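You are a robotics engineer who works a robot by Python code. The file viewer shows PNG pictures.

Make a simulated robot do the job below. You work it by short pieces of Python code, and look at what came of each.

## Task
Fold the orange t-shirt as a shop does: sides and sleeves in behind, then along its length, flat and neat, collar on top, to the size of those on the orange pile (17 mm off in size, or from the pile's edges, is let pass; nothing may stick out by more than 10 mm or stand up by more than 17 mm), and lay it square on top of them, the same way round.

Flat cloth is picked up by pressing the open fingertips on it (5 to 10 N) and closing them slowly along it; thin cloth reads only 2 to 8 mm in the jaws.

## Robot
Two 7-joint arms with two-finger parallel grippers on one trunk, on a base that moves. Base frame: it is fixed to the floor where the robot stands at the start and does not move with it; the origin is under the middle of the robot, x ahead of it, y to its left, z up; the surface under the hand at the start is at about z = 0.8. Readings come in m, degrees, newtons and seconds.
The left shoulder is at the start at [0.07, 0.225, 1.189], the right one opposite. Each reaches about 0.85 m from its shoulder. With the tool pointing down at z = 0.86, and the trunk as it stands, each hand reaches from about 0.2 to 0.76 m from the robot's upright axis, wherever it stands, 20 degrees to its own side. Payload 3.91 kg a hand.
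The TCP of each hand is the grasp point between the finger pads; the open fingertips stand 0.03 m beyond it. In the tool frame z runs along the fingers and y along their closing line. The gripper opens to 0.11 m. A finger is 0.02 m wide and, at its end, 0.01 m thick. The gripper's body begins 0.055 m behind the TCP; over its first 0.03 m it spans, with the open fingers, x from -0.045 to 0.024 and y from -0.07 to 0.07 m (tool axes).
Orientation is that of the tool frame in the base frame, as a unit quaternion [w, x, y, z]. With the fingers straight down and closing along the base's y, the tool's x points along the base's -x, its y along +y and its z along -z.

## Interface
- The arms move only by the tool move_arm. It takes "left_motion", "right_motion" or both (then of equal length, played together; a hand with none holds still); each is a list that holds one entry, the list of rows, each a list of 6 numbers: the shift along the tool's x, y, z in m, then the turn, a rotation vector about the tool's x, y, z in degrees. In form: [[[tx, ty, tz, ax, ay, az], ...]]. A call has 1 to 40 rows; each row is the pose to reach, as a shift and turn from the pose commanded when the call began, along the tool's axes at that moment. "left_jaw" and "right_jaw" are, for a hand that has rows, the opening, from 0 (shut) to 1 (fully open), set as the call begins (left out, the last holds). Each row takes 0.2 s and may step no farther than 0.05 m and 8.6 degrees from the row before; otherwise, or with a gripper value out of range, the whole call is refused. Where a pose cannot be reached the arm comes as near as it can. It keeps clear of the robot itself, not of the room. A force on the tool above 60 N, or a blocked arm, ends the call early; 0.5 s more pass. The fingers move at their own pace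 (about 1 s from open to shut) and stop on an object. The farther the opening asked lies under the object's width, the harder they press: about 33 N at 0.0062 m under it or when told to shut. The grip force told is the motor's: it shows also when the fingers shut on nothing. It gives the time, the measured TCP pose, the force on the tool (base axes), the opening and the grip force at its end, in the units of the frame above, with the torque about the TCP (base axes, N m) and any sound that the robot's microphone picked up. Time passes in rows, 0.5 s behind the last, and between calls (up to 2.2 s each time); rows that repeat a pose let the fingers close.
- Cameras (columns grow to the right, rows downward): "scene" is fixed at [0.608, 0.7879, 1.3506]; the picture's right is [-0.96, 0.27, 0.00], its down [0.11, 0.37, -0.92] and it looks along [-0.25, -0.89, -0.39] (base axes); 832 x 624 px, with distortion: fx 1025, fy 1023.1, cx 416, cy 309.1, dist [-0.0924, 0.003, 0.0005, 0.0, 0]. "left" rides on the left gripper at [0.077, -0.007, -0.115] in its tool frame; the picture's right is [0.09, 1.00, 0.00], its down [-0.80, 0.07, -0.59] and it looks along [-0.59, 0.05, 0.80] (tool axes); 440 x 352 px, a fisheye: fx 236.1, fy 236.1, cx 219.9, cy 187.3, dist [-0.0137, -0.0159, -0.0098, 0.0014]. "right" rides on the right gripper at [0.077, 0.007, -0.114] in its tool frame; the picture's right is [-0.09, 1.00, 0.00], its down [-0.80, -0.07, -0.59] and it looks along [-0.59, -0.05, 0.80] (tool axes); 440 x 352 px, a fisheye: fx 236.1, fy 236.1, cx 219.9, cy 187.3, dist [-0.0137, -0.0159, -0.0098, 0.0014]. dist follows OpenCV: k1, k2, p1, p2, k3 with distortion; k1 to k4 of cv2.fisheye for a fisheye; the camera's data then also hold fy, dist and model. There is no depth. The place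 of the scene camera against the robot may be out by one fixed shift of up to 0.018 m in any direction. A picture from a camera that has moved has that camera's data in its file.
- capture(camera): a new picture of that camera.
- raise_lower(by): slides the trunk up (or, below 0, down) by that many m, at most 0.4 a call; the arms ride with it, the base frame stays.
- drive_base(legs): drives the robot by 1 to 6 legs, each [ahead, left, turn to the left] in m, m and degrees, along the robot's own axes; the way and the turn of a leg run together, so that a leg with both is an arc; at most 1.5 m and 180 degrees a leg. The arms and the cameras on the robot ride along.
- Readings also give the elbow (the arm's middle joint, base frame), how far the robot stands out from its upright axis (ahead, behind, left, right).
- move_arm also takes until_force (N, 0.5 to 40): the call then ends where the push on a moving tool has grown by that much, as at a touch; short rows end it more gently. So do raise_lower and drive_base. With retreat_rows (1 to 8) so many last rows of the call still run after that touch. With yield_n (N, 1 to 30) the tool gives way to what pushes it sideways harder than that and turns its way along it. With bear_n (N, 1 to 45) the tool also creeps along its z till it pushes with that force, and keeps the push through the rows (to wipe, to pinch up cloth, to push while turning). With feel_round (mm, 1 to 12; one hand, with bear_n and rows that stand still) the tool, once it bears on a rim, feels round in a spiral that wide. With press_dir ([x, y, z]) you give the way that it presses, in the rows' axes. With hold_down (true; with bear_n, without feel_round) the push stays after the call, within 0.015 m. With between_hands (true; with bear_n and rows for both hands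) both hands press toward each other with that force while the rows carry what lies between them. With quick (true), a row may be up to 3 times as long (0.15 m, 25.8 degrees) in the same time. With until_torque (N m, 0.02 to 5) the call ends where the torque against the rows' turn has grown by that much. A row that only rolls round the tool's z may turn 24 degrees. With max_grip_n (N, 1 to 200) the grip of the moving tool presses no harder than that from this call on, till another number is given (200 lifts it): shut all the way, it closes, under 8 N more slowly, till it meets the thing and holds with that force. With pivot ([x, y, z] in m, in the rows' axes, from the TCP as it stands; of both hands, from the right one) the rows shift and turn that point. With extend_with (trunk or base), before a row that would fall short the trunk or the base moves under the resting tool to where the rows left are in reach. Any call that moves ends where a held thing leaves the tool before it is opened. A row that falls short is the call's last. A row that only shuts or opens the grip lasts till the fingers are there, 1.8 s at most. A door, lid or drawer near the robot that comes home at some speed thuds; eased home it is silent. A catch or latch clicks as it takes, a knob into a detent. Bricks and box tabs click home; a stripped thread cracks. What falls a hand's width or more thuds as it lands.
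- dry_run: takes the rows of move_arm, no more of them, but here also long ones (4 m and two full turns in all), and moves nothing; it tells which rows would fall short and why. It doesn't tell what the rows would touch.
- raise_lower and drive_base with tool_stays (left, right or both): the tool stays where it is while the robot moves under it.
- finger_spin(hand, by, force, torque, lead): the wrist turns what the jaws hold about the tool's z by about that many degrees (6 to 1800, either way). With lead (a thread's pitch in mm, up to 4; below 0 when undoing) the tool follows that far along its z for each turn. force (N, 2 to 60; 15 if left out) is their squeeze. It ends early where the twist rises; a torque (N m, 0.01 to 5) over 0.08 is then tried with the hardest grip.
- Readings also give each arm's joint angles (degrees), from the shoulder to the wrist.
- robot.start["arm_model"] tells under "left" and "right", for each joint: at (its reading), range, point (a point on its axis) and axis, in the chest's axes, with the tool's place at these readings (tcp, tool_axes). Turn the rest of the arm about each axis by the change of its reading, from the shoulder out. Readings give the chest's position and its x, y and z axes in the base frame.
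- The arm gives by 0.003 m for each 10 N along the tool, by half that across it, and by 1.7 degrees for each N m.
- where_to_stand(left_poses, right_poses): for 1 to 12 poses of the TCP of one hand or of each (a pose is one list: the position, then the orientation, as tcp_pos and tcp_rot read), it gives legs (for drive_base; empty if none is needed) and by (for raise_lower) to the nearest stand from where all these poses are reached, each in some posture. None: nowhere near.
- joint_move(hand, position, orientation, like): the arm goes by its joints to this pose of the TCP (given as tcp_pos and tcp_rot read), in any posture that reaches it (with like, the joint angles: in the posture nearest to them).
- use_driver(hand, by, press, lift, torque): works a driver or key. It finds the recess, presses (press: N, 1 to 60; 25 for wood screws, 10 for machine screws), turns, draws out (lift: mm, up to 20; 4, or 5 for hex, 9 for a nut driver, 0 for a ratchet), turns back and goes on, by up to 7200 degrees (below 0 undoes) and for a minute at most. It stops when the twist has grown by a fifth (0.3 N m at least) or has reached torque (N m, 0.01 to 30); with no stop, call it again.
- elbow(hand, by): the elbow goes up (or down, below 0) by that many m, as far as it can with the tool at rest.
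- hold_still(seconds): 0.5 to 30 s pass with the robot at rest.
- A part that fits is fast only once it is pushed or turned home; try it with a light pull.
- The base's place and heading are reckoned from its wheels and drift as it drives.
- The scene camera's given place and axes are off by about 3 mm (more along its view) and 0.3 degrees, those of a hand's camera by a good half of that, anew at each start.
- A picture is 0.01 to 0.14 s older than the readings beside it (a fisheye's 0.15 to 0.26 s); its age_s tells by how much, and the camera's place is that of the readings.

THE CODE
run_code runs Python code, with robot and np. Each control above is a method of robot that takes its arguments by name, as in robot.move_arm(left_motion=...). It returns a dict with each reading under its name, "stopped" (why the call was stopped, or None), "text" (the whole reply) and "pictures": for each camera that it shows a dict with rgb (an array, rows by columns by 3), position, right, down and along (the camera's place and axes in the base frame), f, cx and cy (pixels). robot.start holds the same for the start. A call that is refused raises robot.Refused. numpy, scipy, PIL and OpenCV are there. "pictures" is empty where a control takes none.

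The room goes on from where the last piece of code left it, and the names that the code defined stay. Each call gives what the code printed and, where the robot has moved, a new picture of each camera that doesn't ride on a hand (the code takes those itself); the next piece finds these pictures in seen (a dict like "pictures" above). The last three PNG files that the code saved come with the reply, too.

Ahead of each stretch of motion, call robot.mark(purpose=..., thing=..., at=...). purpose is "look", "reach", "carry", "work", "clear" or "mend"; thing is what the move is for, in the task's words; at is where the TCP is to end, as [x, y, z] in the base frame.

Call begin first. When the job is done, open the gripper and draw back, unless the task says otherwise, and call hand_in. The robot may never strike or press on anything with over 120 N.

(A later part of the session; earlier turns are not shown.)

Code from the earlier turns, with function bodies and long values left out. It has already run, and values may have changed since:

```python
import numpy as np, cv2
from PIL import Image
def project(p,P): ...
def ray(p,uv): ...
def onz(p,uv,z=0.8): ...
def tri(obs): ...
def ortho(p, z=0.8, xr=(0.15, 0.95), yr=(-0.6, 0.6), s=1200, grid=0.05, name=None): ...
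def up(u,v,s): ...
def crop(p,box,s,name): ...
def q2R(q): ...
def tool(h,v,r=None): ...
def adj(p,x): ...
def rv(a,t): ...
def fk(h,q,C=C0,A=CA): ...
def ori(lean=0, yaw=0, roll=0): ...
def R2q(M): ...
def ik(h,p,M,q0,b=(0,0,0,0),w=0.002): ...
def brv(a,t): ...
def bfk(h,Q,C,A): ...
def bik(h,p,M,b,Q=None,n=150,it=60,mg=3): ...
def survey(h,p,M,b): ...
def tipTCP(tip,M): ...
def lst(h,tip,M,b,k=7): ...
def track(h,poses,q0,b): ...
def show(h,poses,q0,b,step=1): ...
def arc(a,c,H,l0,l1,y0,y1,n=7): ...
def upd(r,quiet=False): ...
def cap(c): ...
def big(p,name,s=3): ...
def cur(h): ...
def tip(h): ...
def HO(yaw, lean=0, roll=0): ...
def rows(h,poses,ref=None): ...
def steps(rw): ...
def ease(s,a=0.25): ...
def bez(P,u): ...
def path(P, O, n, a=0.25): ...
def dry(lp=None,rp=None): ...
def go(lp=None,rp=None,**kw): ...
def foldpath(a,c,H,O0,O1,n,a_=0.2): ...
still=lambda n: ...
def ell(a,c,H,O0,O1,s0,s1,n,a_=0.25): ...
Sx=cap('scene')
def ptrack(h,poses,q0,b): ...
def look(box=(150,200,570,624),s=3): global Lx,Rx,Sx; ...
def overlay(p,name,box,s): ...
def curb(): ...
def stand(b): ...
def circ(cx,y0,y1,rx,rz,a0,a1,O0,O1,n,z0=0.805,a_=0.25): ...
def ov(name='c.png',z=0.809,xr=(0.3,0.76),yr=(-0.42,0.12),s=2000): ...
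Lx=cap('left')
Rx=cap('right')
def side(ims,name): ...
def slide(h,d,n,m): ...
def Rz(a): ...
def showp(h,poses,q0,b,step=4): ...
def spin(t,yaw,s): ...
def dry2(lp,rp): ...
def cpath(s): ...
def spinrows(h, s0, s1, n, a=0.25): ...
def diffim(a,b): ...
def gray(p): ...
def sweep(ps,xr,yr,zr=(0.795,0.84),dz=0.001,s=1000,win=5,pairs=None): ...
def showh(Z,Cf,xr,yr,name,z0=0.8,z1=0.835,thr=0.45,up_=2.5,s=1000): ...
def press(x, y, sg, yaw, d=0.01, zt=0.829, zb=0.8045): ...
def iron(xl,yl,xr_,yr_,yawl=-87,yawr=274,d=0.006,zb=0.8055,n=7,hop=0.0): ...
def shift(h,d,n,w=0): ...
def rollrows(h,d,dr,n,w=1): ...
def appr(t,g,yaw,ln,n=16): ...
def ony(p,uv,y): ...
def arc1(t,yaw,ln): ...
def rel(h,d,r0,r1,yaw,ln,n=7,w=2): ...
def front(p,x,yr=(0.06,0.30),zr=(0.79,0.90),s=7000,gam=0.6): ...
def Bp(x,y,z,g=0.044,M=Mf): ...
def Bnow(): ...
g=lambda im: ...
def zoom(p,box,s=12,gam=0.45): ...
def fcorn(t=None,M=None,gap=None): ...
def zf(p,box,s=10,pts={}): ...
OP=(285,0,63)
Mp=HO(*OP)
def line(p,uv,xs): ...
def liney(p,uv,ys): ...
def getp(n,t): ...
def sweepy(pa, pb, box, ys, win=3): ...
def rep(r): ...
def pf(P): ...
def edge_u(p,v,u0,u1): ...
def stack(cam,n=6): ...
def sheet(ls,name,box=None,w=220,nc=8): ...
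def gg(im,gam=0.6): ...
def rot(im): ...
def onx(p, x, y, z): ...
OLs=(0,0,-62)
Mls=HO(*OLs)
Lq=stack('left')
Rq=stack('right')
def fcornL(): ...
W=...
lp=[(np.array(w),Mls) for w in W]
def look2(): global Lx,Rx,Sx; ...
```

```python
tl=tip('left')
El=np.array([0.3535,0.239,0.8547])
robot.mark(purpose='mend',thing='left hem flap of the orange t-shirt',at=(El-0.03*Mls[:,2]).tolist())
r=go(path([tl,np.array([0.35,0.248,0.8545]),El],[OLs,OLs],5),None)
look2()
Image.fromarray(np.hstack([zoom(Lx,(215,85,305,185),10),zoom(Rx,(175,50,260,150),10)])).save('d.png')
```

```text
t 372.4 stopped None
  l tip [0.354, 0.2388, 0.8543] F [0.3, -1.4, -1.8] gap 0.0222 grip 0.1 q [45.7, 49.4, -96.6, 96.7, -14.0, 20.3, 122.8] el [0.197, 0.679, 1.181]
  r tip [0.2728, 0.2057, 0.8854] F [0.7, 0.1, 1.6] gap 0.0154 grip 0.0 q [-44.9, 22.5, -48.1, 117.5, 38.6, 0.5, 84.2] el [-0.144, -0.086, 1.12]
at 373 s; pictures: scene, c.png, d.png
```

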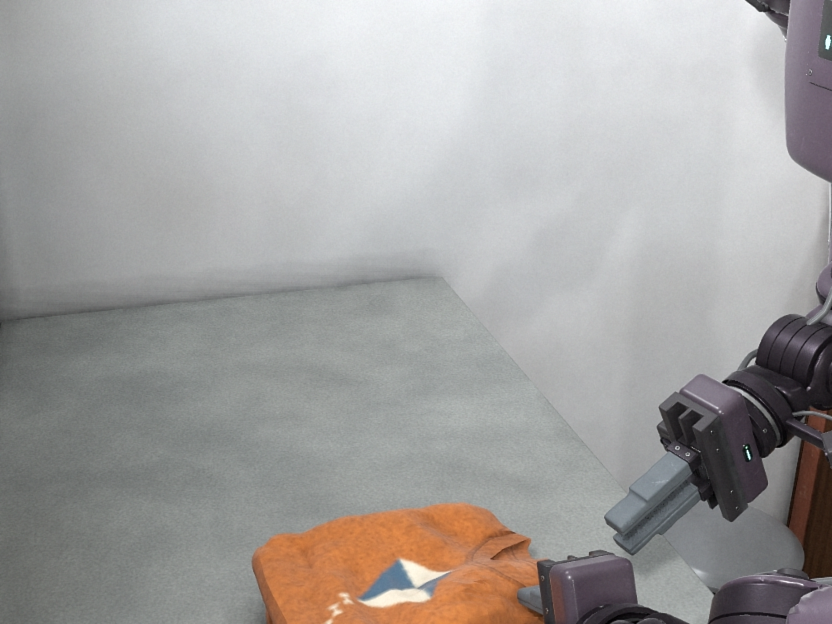

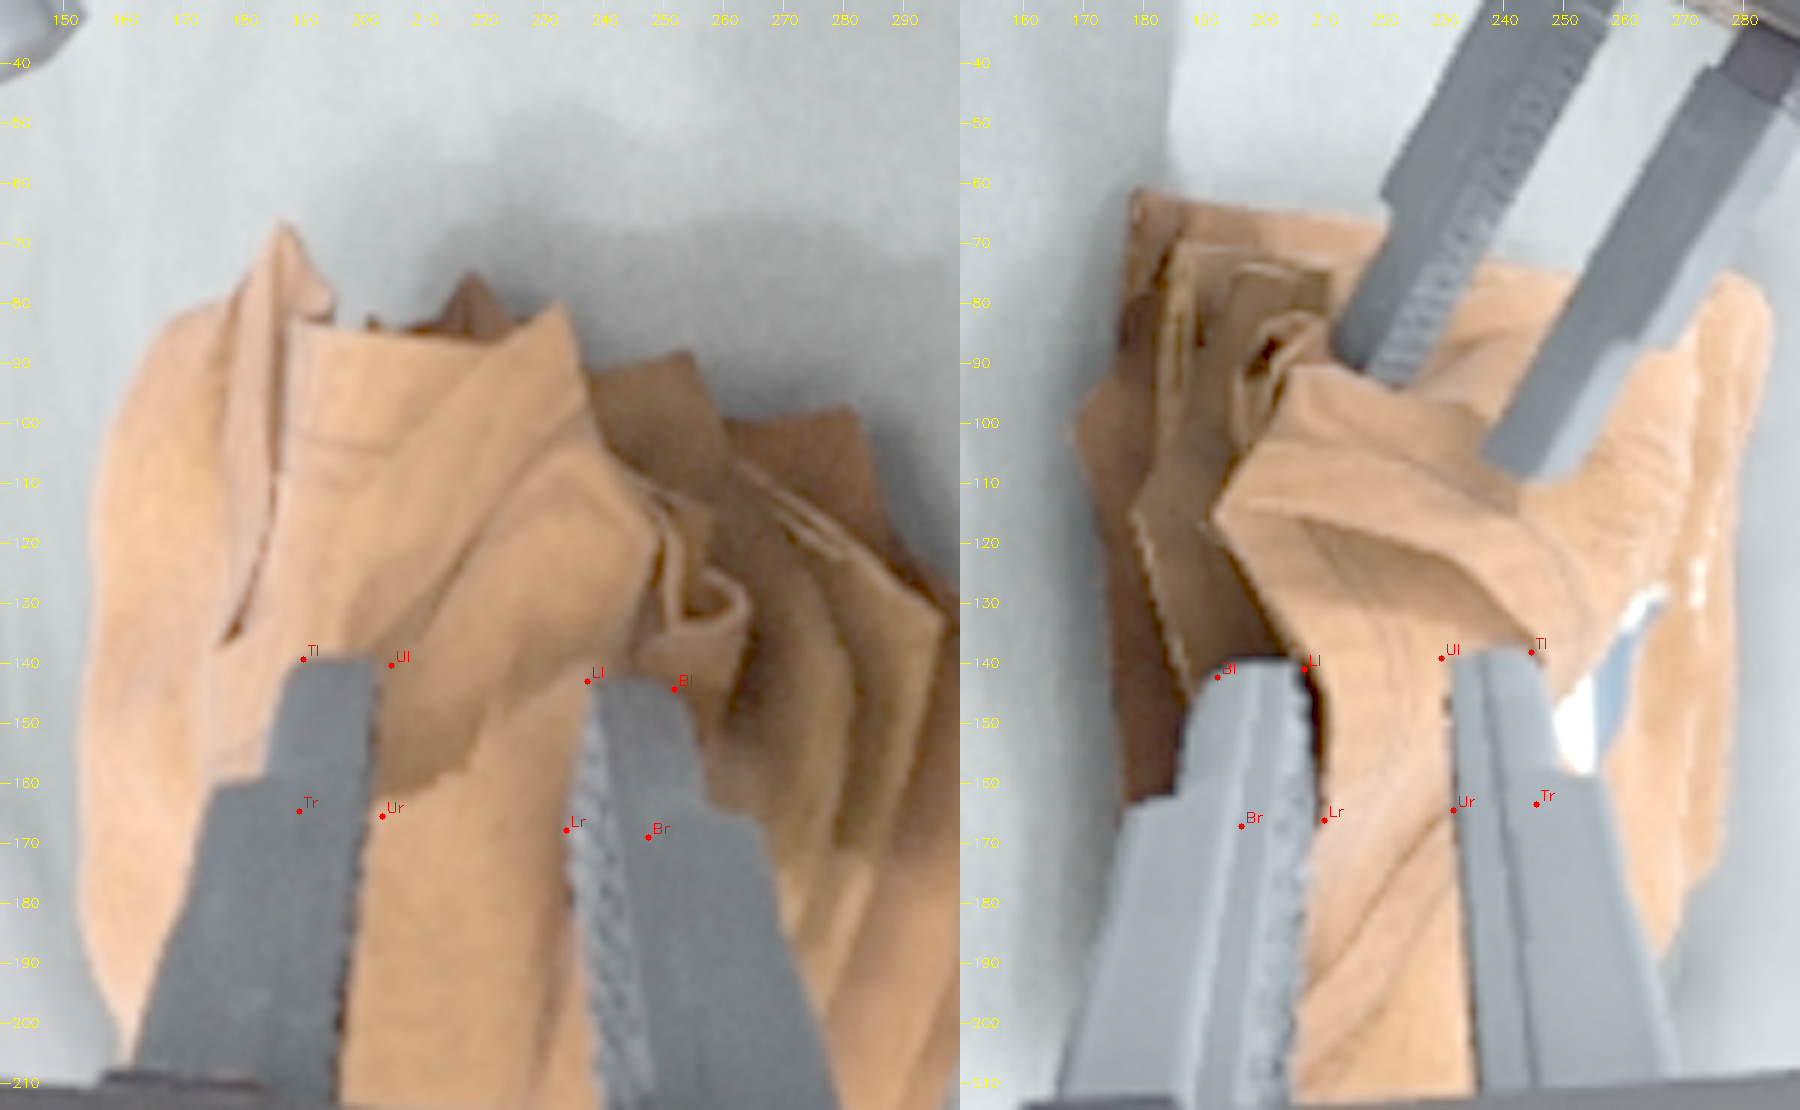

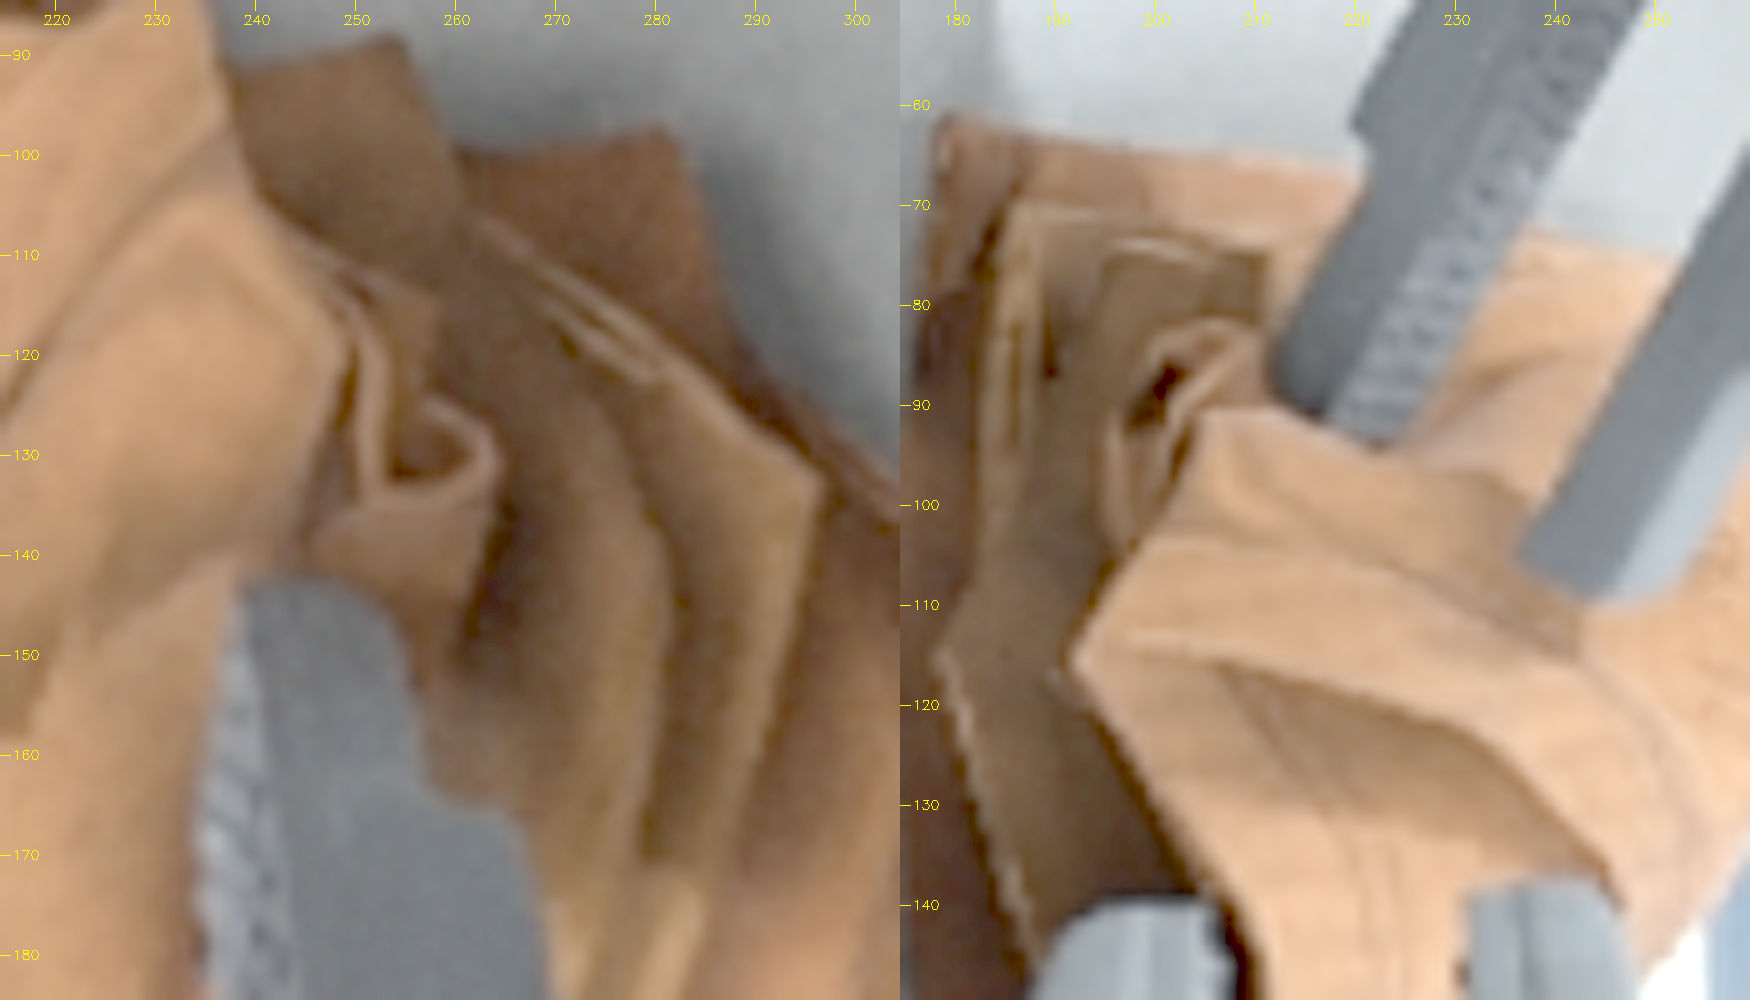

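```python
tl=tip('left')
El=np.array([0.3535,0.2375,0.8555])
robot.mark(purpose='mend',thing='left fold of the top half of the orange t-shirt',at=(El-0.03*Mls[:,2]).tolist())
r=go(path([tl,El],[OLs,OLs],3)+[(El,Mls)]*2,None,left_jaw=0.0065/0.11)
look2()
```

```text
t 374.3 stopped None
  l tip [0.3535, 0.2375, 0.8556] F [1.4, -2.9, -1.1] gap 0.0059 grip 0.3 q [46.1, 49.2, -96.5, 96.8, -14.9, 20.2, 123.3] el [0.199, 0.679, 1.182]
  r tip [0.2728, 0.2056, 0.8855] F [0.9, 0.2, 1.4] gap 0.0154 grip 0.2 q [-44.9, 22.5, -48.1, 117.5, 38.6, 0.5, 84.2] el [-0.144, -0.086, 1.12]
at 375 s; pictures: scene, c.png
```

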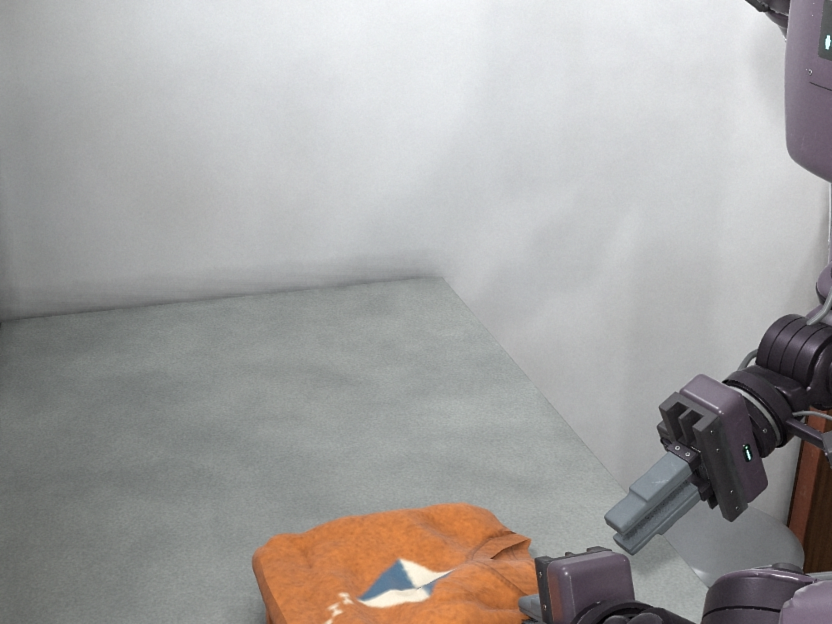

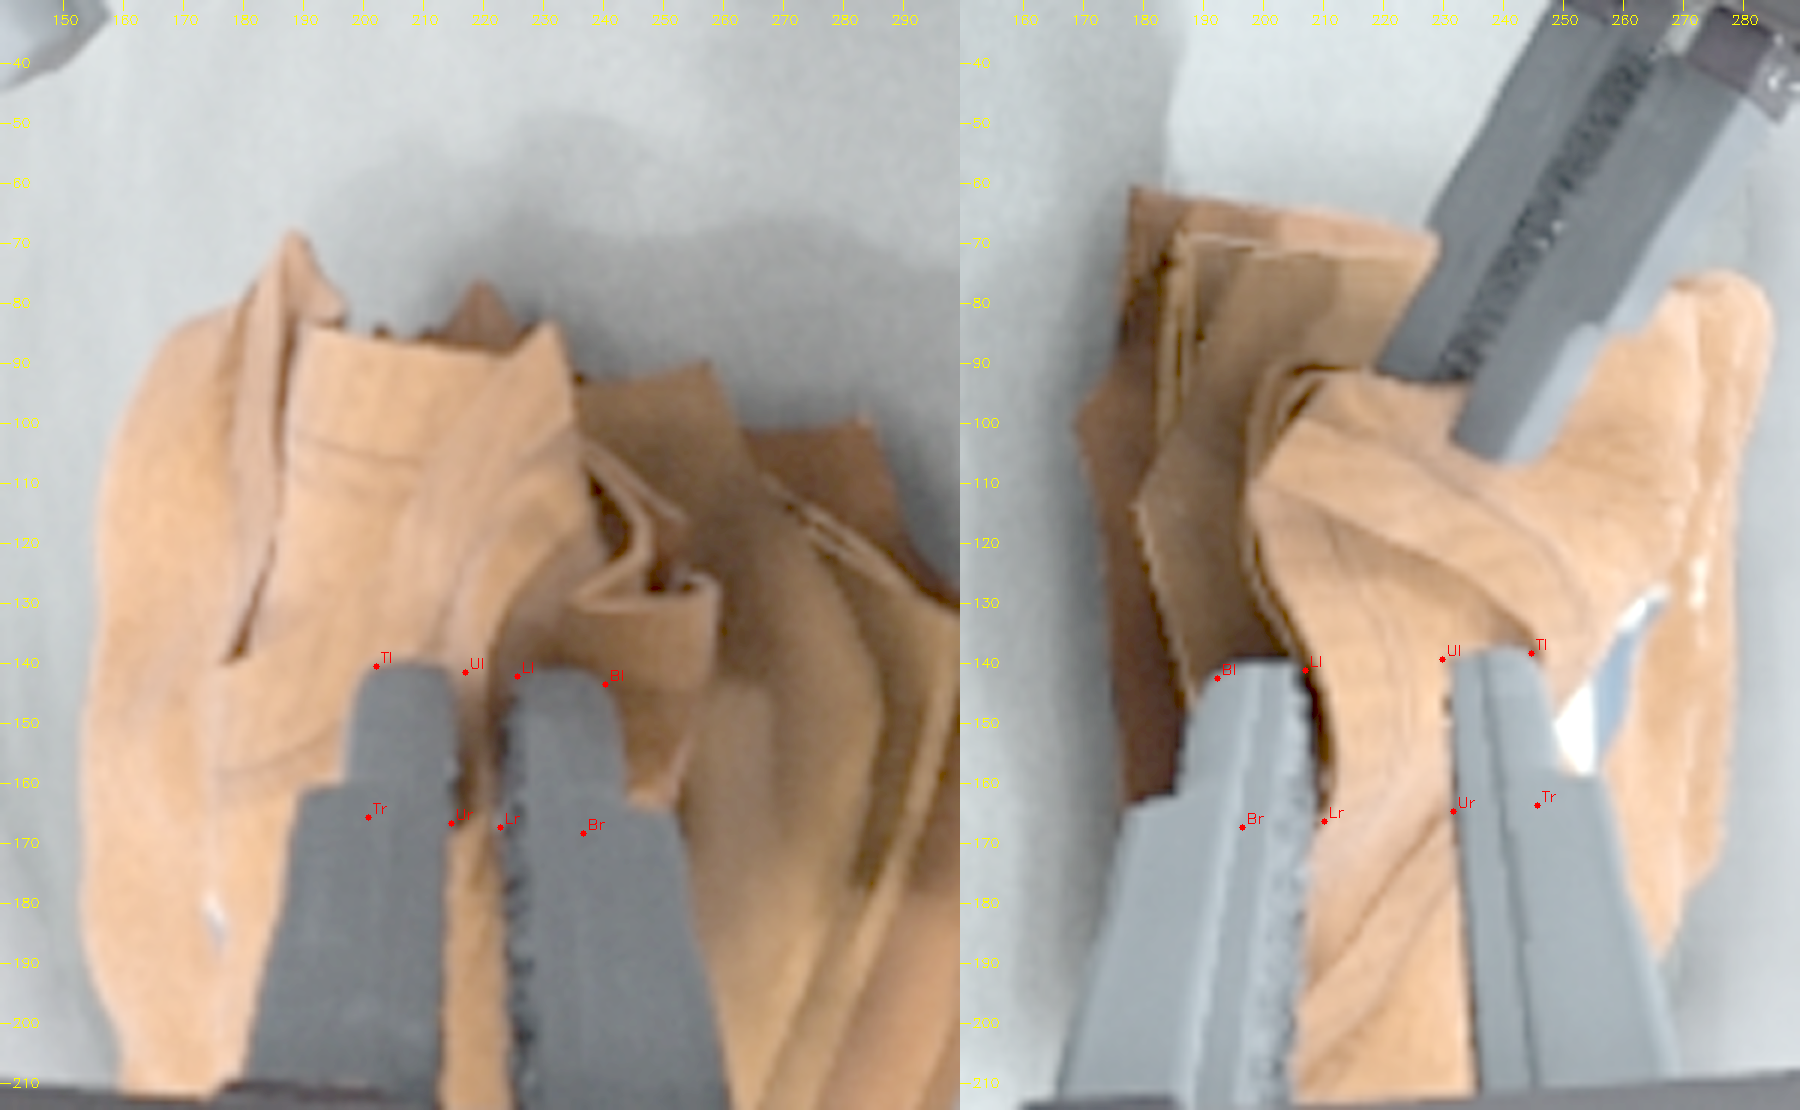

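```python
tl=tip('left')
El=np.array([0.352,0.254,0.876])
robot.mark(purpose='mend',thing='left fold of the top half of the orange t-shirt',at=(El-0.03*Mls[:,2]).tolist())
r=go(path([tl,np.array([0.3535,0.238,0.874]),El],[OLs,OLs],8),None)
look2()
```

```text
t 376.6 stopped None
  l tip [0.3519, 0.2548, 0.8767] F [-0.6, -4.2, -1.4] gap 0.0059 grip 0.9 q [47.0, 54.0, -95.4, 101.3, -16.2, 20.7, 123.4] el [0.188, 0.696, 1.197]
  r tip [0.2728, 0.2056, 0.8855] F [0.8, 0.2, 1.3] gap 0.0154 grip 0.1 q [-44.9, 22.5, -48.1, 117.5, 38.6, 0.5, 84.2] el [-0.144, -0.086, 1.12]
at 377 s; pictures: scene, c.png
```

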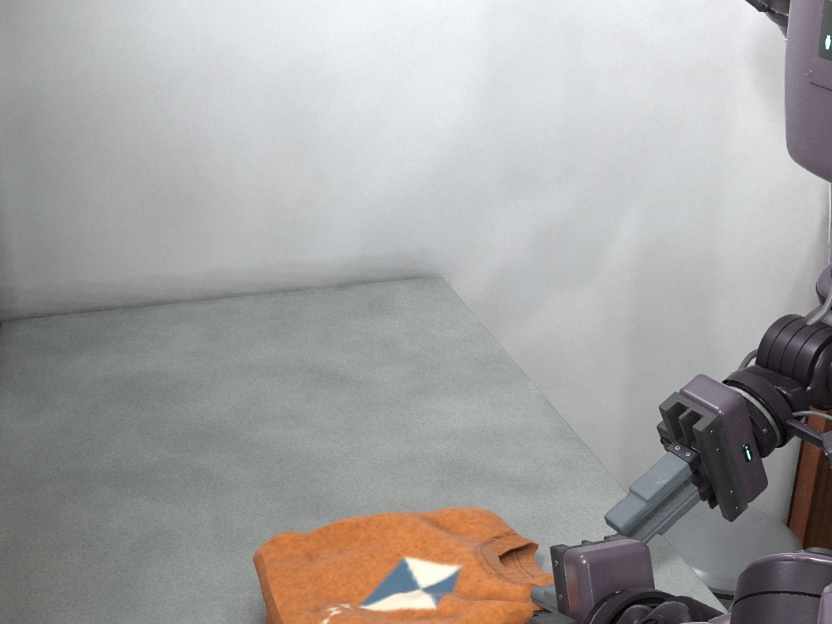

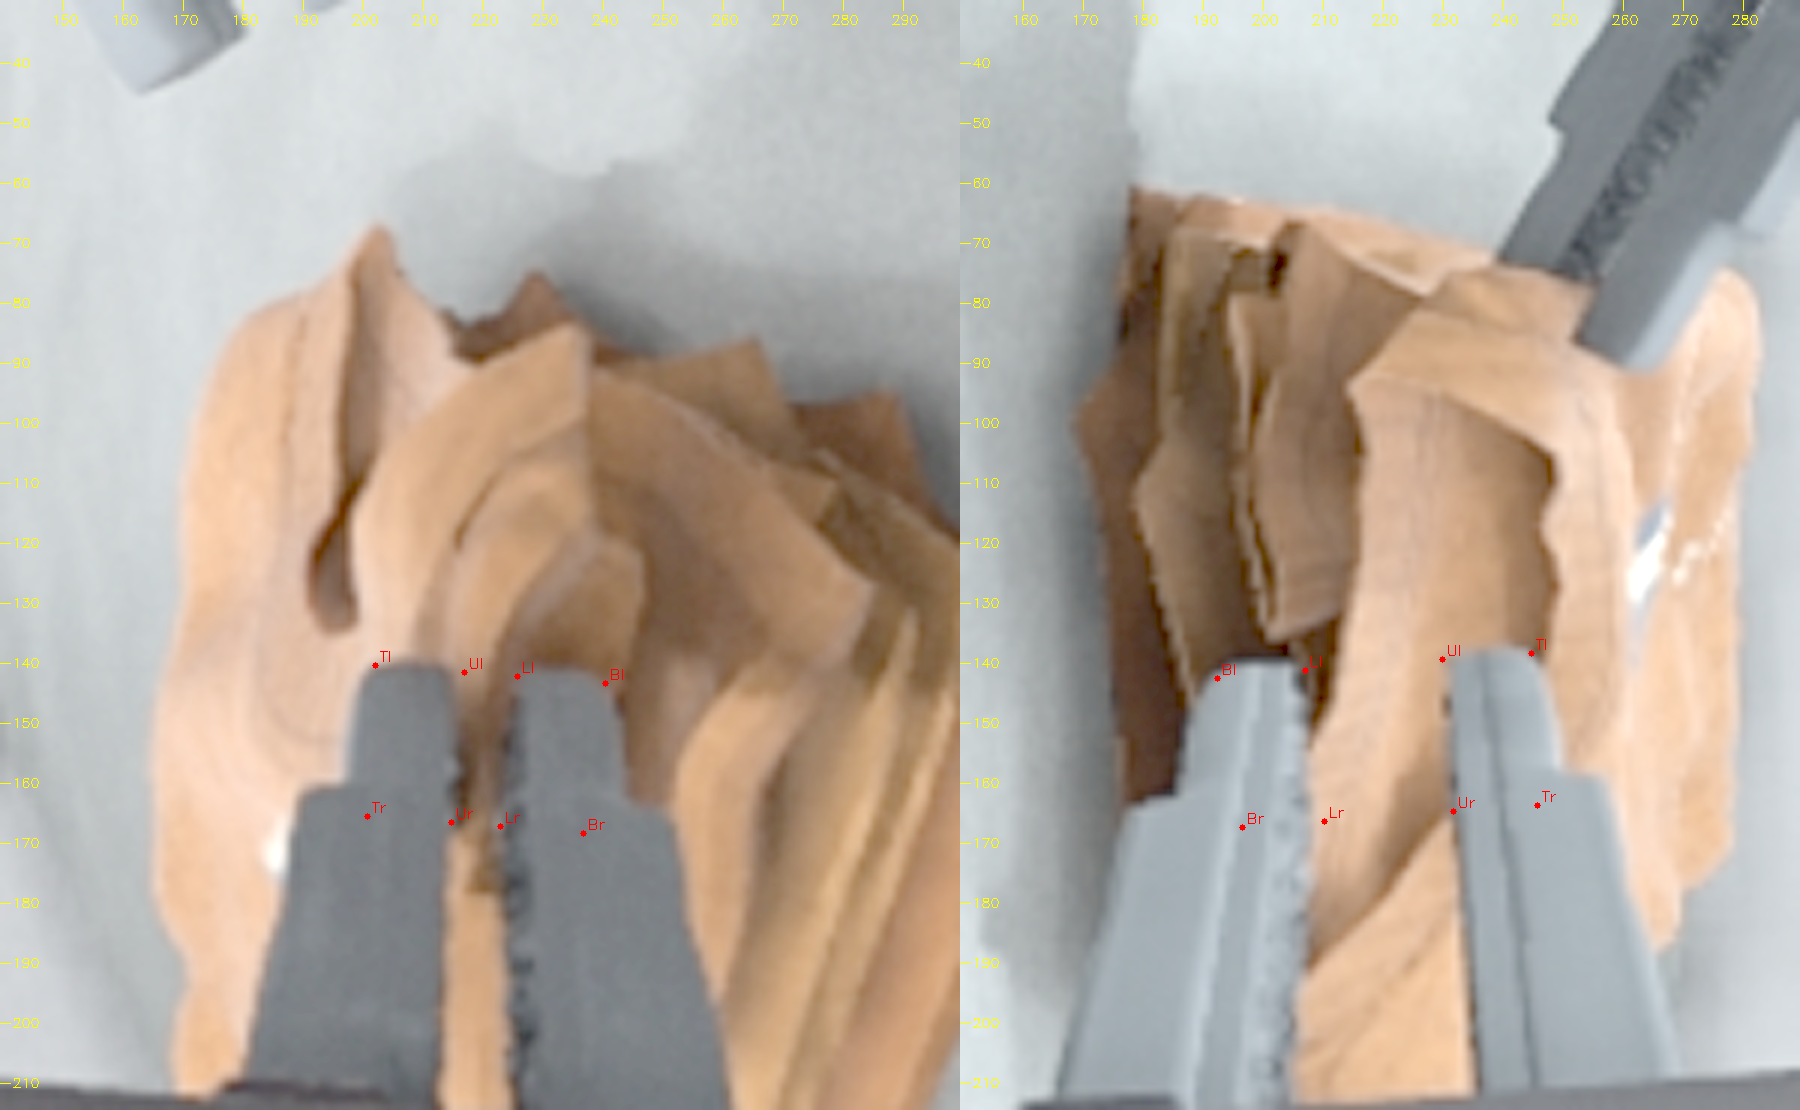

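```python
Lq2,Rq2=Lx,Rx
print('hem tip',tri([(Lx,(284.5,128)),(Rx,(204.5,66.5))]))
print('inner layer',tri([(Lx,(278.5,110)),(Rx,(194.5,79))]))
Lc=np.array([(232,91.5),(239,92.5),(247,94.5),(255,98.5),(262,103),(268,108),(275,118),(284,127)])
Lc=np.stack([np.interp(np.linspace(0,7,141),np.arange(8),Lc[:,k]) for k in (0,1)],1)
for uv in [(204,80),(202,92),(199,105),(199.5,117),(201,127),(201.5,136)]:
    best=min((tri([(Lx,tuple(a)),(Rx,uv)])+(a,) for a in Lc),key=lambda z:z[1][0]);print(uv,best[0].round(4),best[1],best[2].round(1))
print('seam ray',line(Rx,(201.5,136),[0.312,0.316,0.32,0.324]))
print('body hem',line(Rx,(208,148),[0.33,0.335]))
print('collar edge',line(Rx,(215,125),[0.305,0.31]),line(Rx,(213,145),[0.305,0.31]),line(Rx,(208,165),[0.31,0.315]))
Image.fromarray(np.hstack([zoom(Lx,(215,70,305,170),10),zoom(Rx,(170,60,255,160),10)])).save('d.png')
```

```text
hem tip (array([0.32787837, 0.27235591, 0.83844797]), [0.0, 0.0])
inner layer (array([0.3192473 , 0.25930107, 0.8339851 ]), [0.0007, 0.0007])
(204, 80) [0.318  0.2585 0.8443] [0.0, 0.0] [268. 108.]
(202, 92) [0.3168 0.2473 0.8432] [0.0, 0.0] [259.9 101.6]
(199, 105) [0.3176 0.235  0.8399] [0.0, 0.0] [253.8  97.9]
(199.5, 117) [0.3174 0.2238 0.8407] [0.0, 0.0] [245.  94.]
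(201, 127) [0.3184 0.2143 0.842 ] [0.0001, 0.0001] [237.2  92.2]
(201.5, 136) [0.32   0.2054 0.8417] [0.0001, 0.0001] [232.   91.5]
seam ray [[0.312, 0.2072, 0.8465], [0.316, 0.2063, 0.8441], [0.32, 0.2054, 0.8416], [0.324, 0.2045, 0.8392]]
body hem [[0.33, 0.1918, 0.8433], [0.335, 0.1903, 0.8404]]
collar edge [[0.305, 0.2197, 0.8638], [0.31, 0.2189, 0.8612]] [[0.305, 0.2022, 0.8624], [0.31, 0.2009, 0.8597]] [[0.31, 0.1815, 0.855], [0.315, 0.1796, 0.8522]]
at 377 s; pictures: d.png
```

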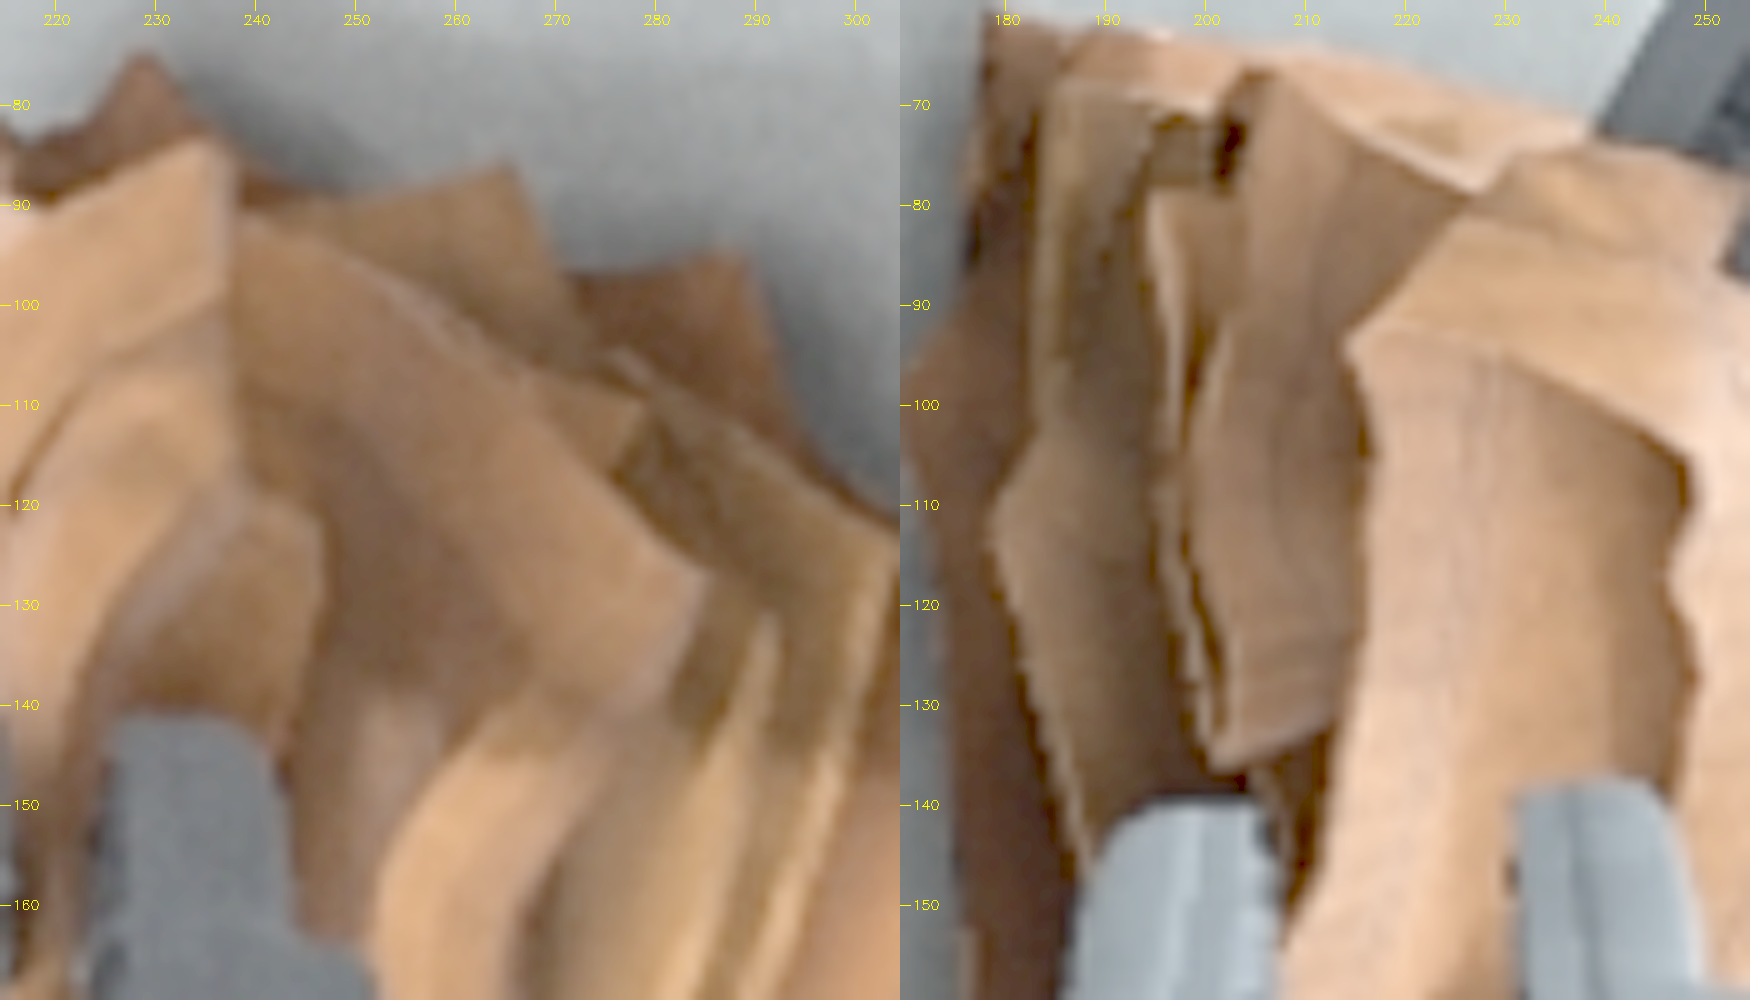

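```python
t=tip('right')
E=np.array([0.309,0.2135,0.8412])
robot.mark(purpose='mend',thing='left hem flap of the orange t-shirt',at=(E-0.03*Mp[:,2]).tolist())
rp=path([t,np.array([0.274,0.205,0.85]),np.array([0.285,0.207,0.841]),E],[OP,OP],9)
r=go(None,rp,right_jaw=0.012/0.11)
look2()
Image.fromarray(np.hstack([zoom(Lx,(190,50,300,170),8),zf(Rx,(175,80,265,200),8,fcorn())])).save('d.png')
```

```text
t 378.9 stopped None
  l tip [0.3512, 0.2545, 0.8764] F [-0.5, -4.0, -1.6] gap 0.0059 grip 0.7 q [46.9, 54.0, -95.5, 101.3, -16.2, 20.6, 123.3] el [0.188, 0.696, 1.197]
  r tip [0.3088, 0.213, 0.8415] F [-0.7, 1.7, -2.6] gap 0.0125 grip 0.0 q [-37.5, 17.9, -45.2, 107.3, 34.1, 0.1, 88.9] el [-0.119, -0.063, 1.091]
at 379 s; pictures: scene, c.png, d.png
```

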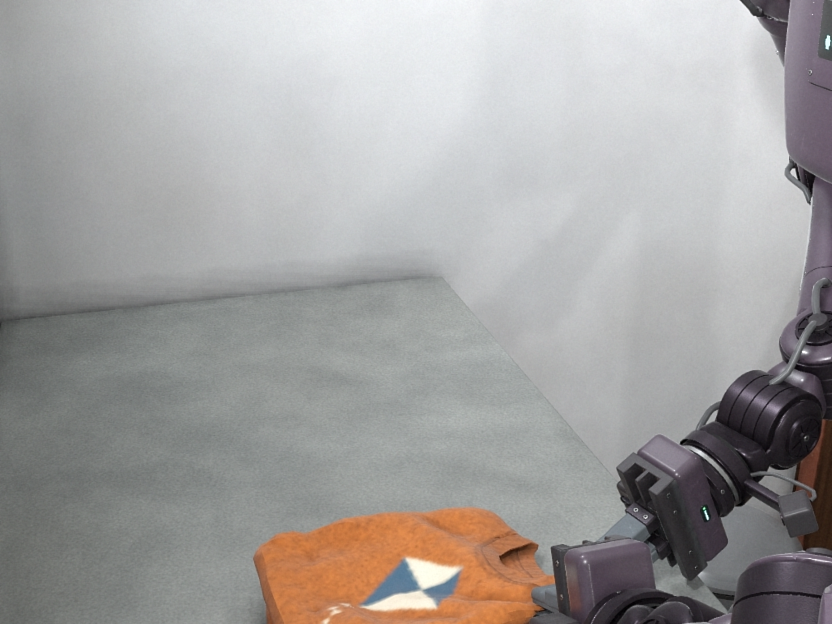

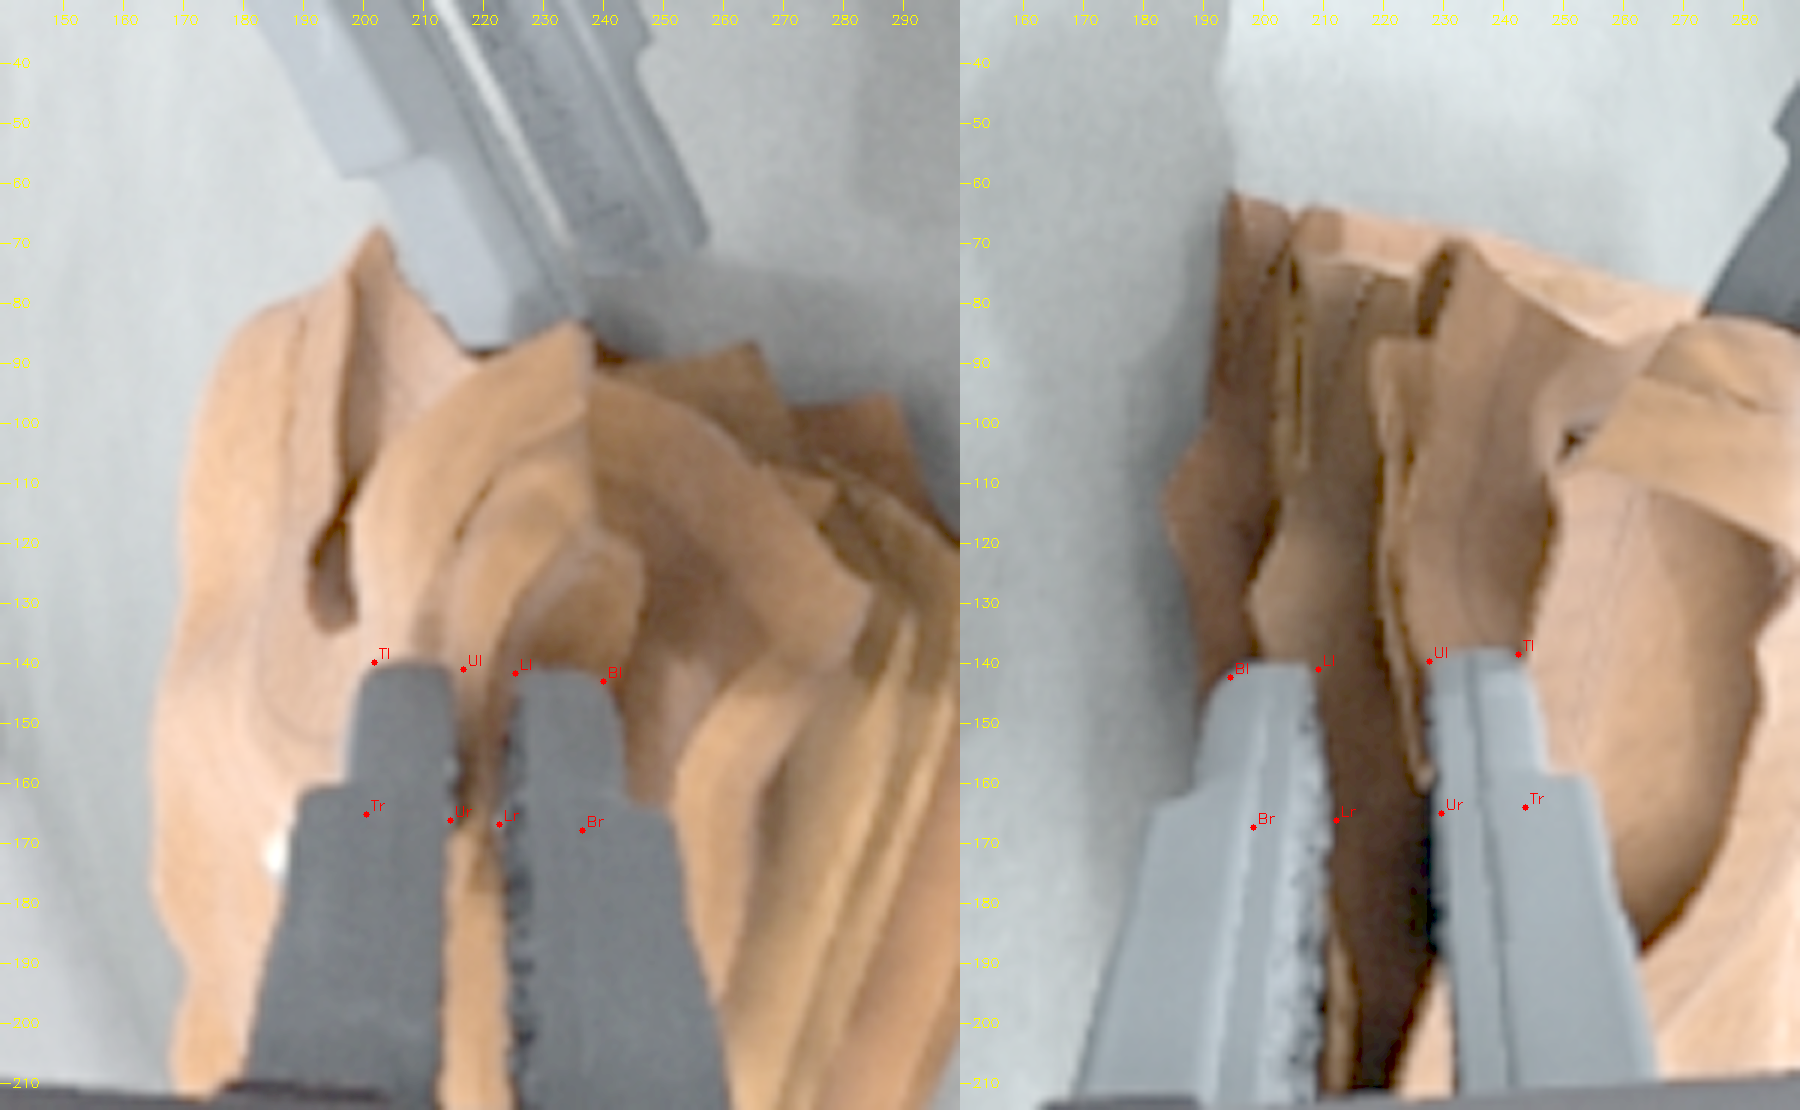

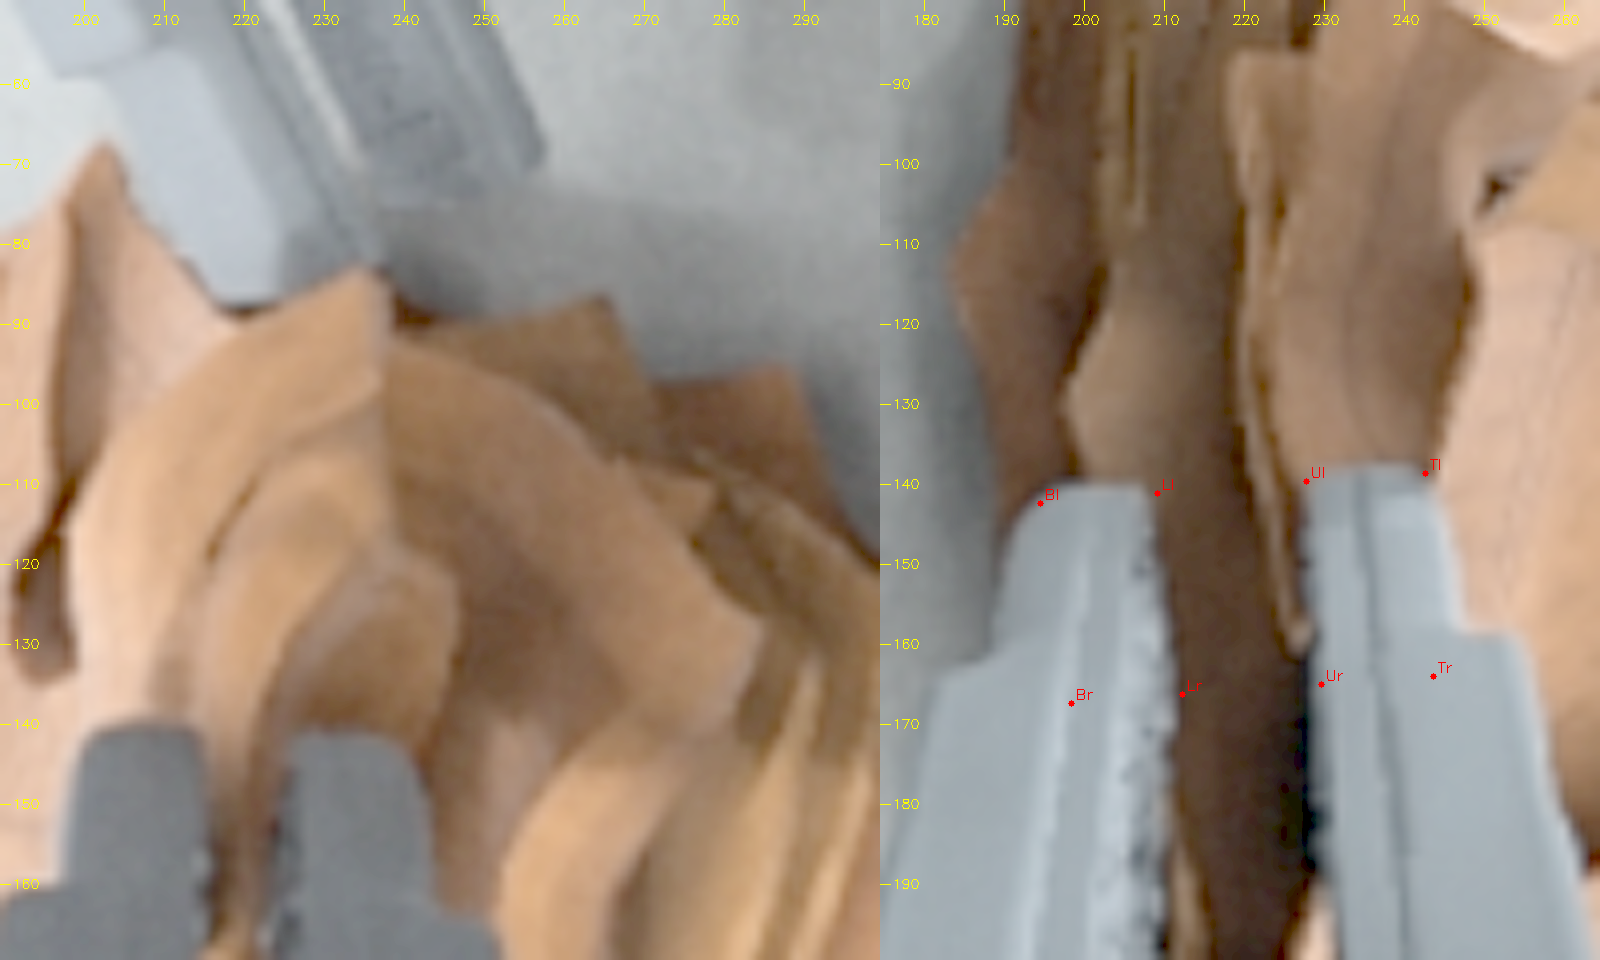

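```python
t=tip('right')
E=np.array([0.3275,0.2175,0.8420])
robot.mark(purpose='mend',thing='left hem flap of the orange t-shirt',at=(E-0.03*Mp[:,2]).tolist())
r=go(None,path([t,np.array([0.32,0.2155,0.8408]),E],[OP,OP],6))
look2()
Image.fromarray(np.hstack([zoom(Lx,(190,50,300,170),8),zf(Rx,(175,70,265,190),8,fcorn())])).save('d.png')
```

```text
t 380.2 stopped None
  l tip [0.3513, 0.2546, 0.8763] F [-0.5, -3.9, -1.6] gap 0.0059 grip 1.2 q [46.9, 54.0, -95.5, 101.3, -16.2, 20.6, 123.3] el [0.188, 0.696, 1.197]
  r tip [0.3271, 0.2178, 0.8418] F [-0.3, -0.4, -2.4] gap 0.0125 grip 0.0 q [-35.2, 16.3, -44.6, 106.6, 33.3, -2.5, 88.0] el [-0.11, -0.055, 1.083]
at 380 s; pictures: scene, c.png, d.png
```

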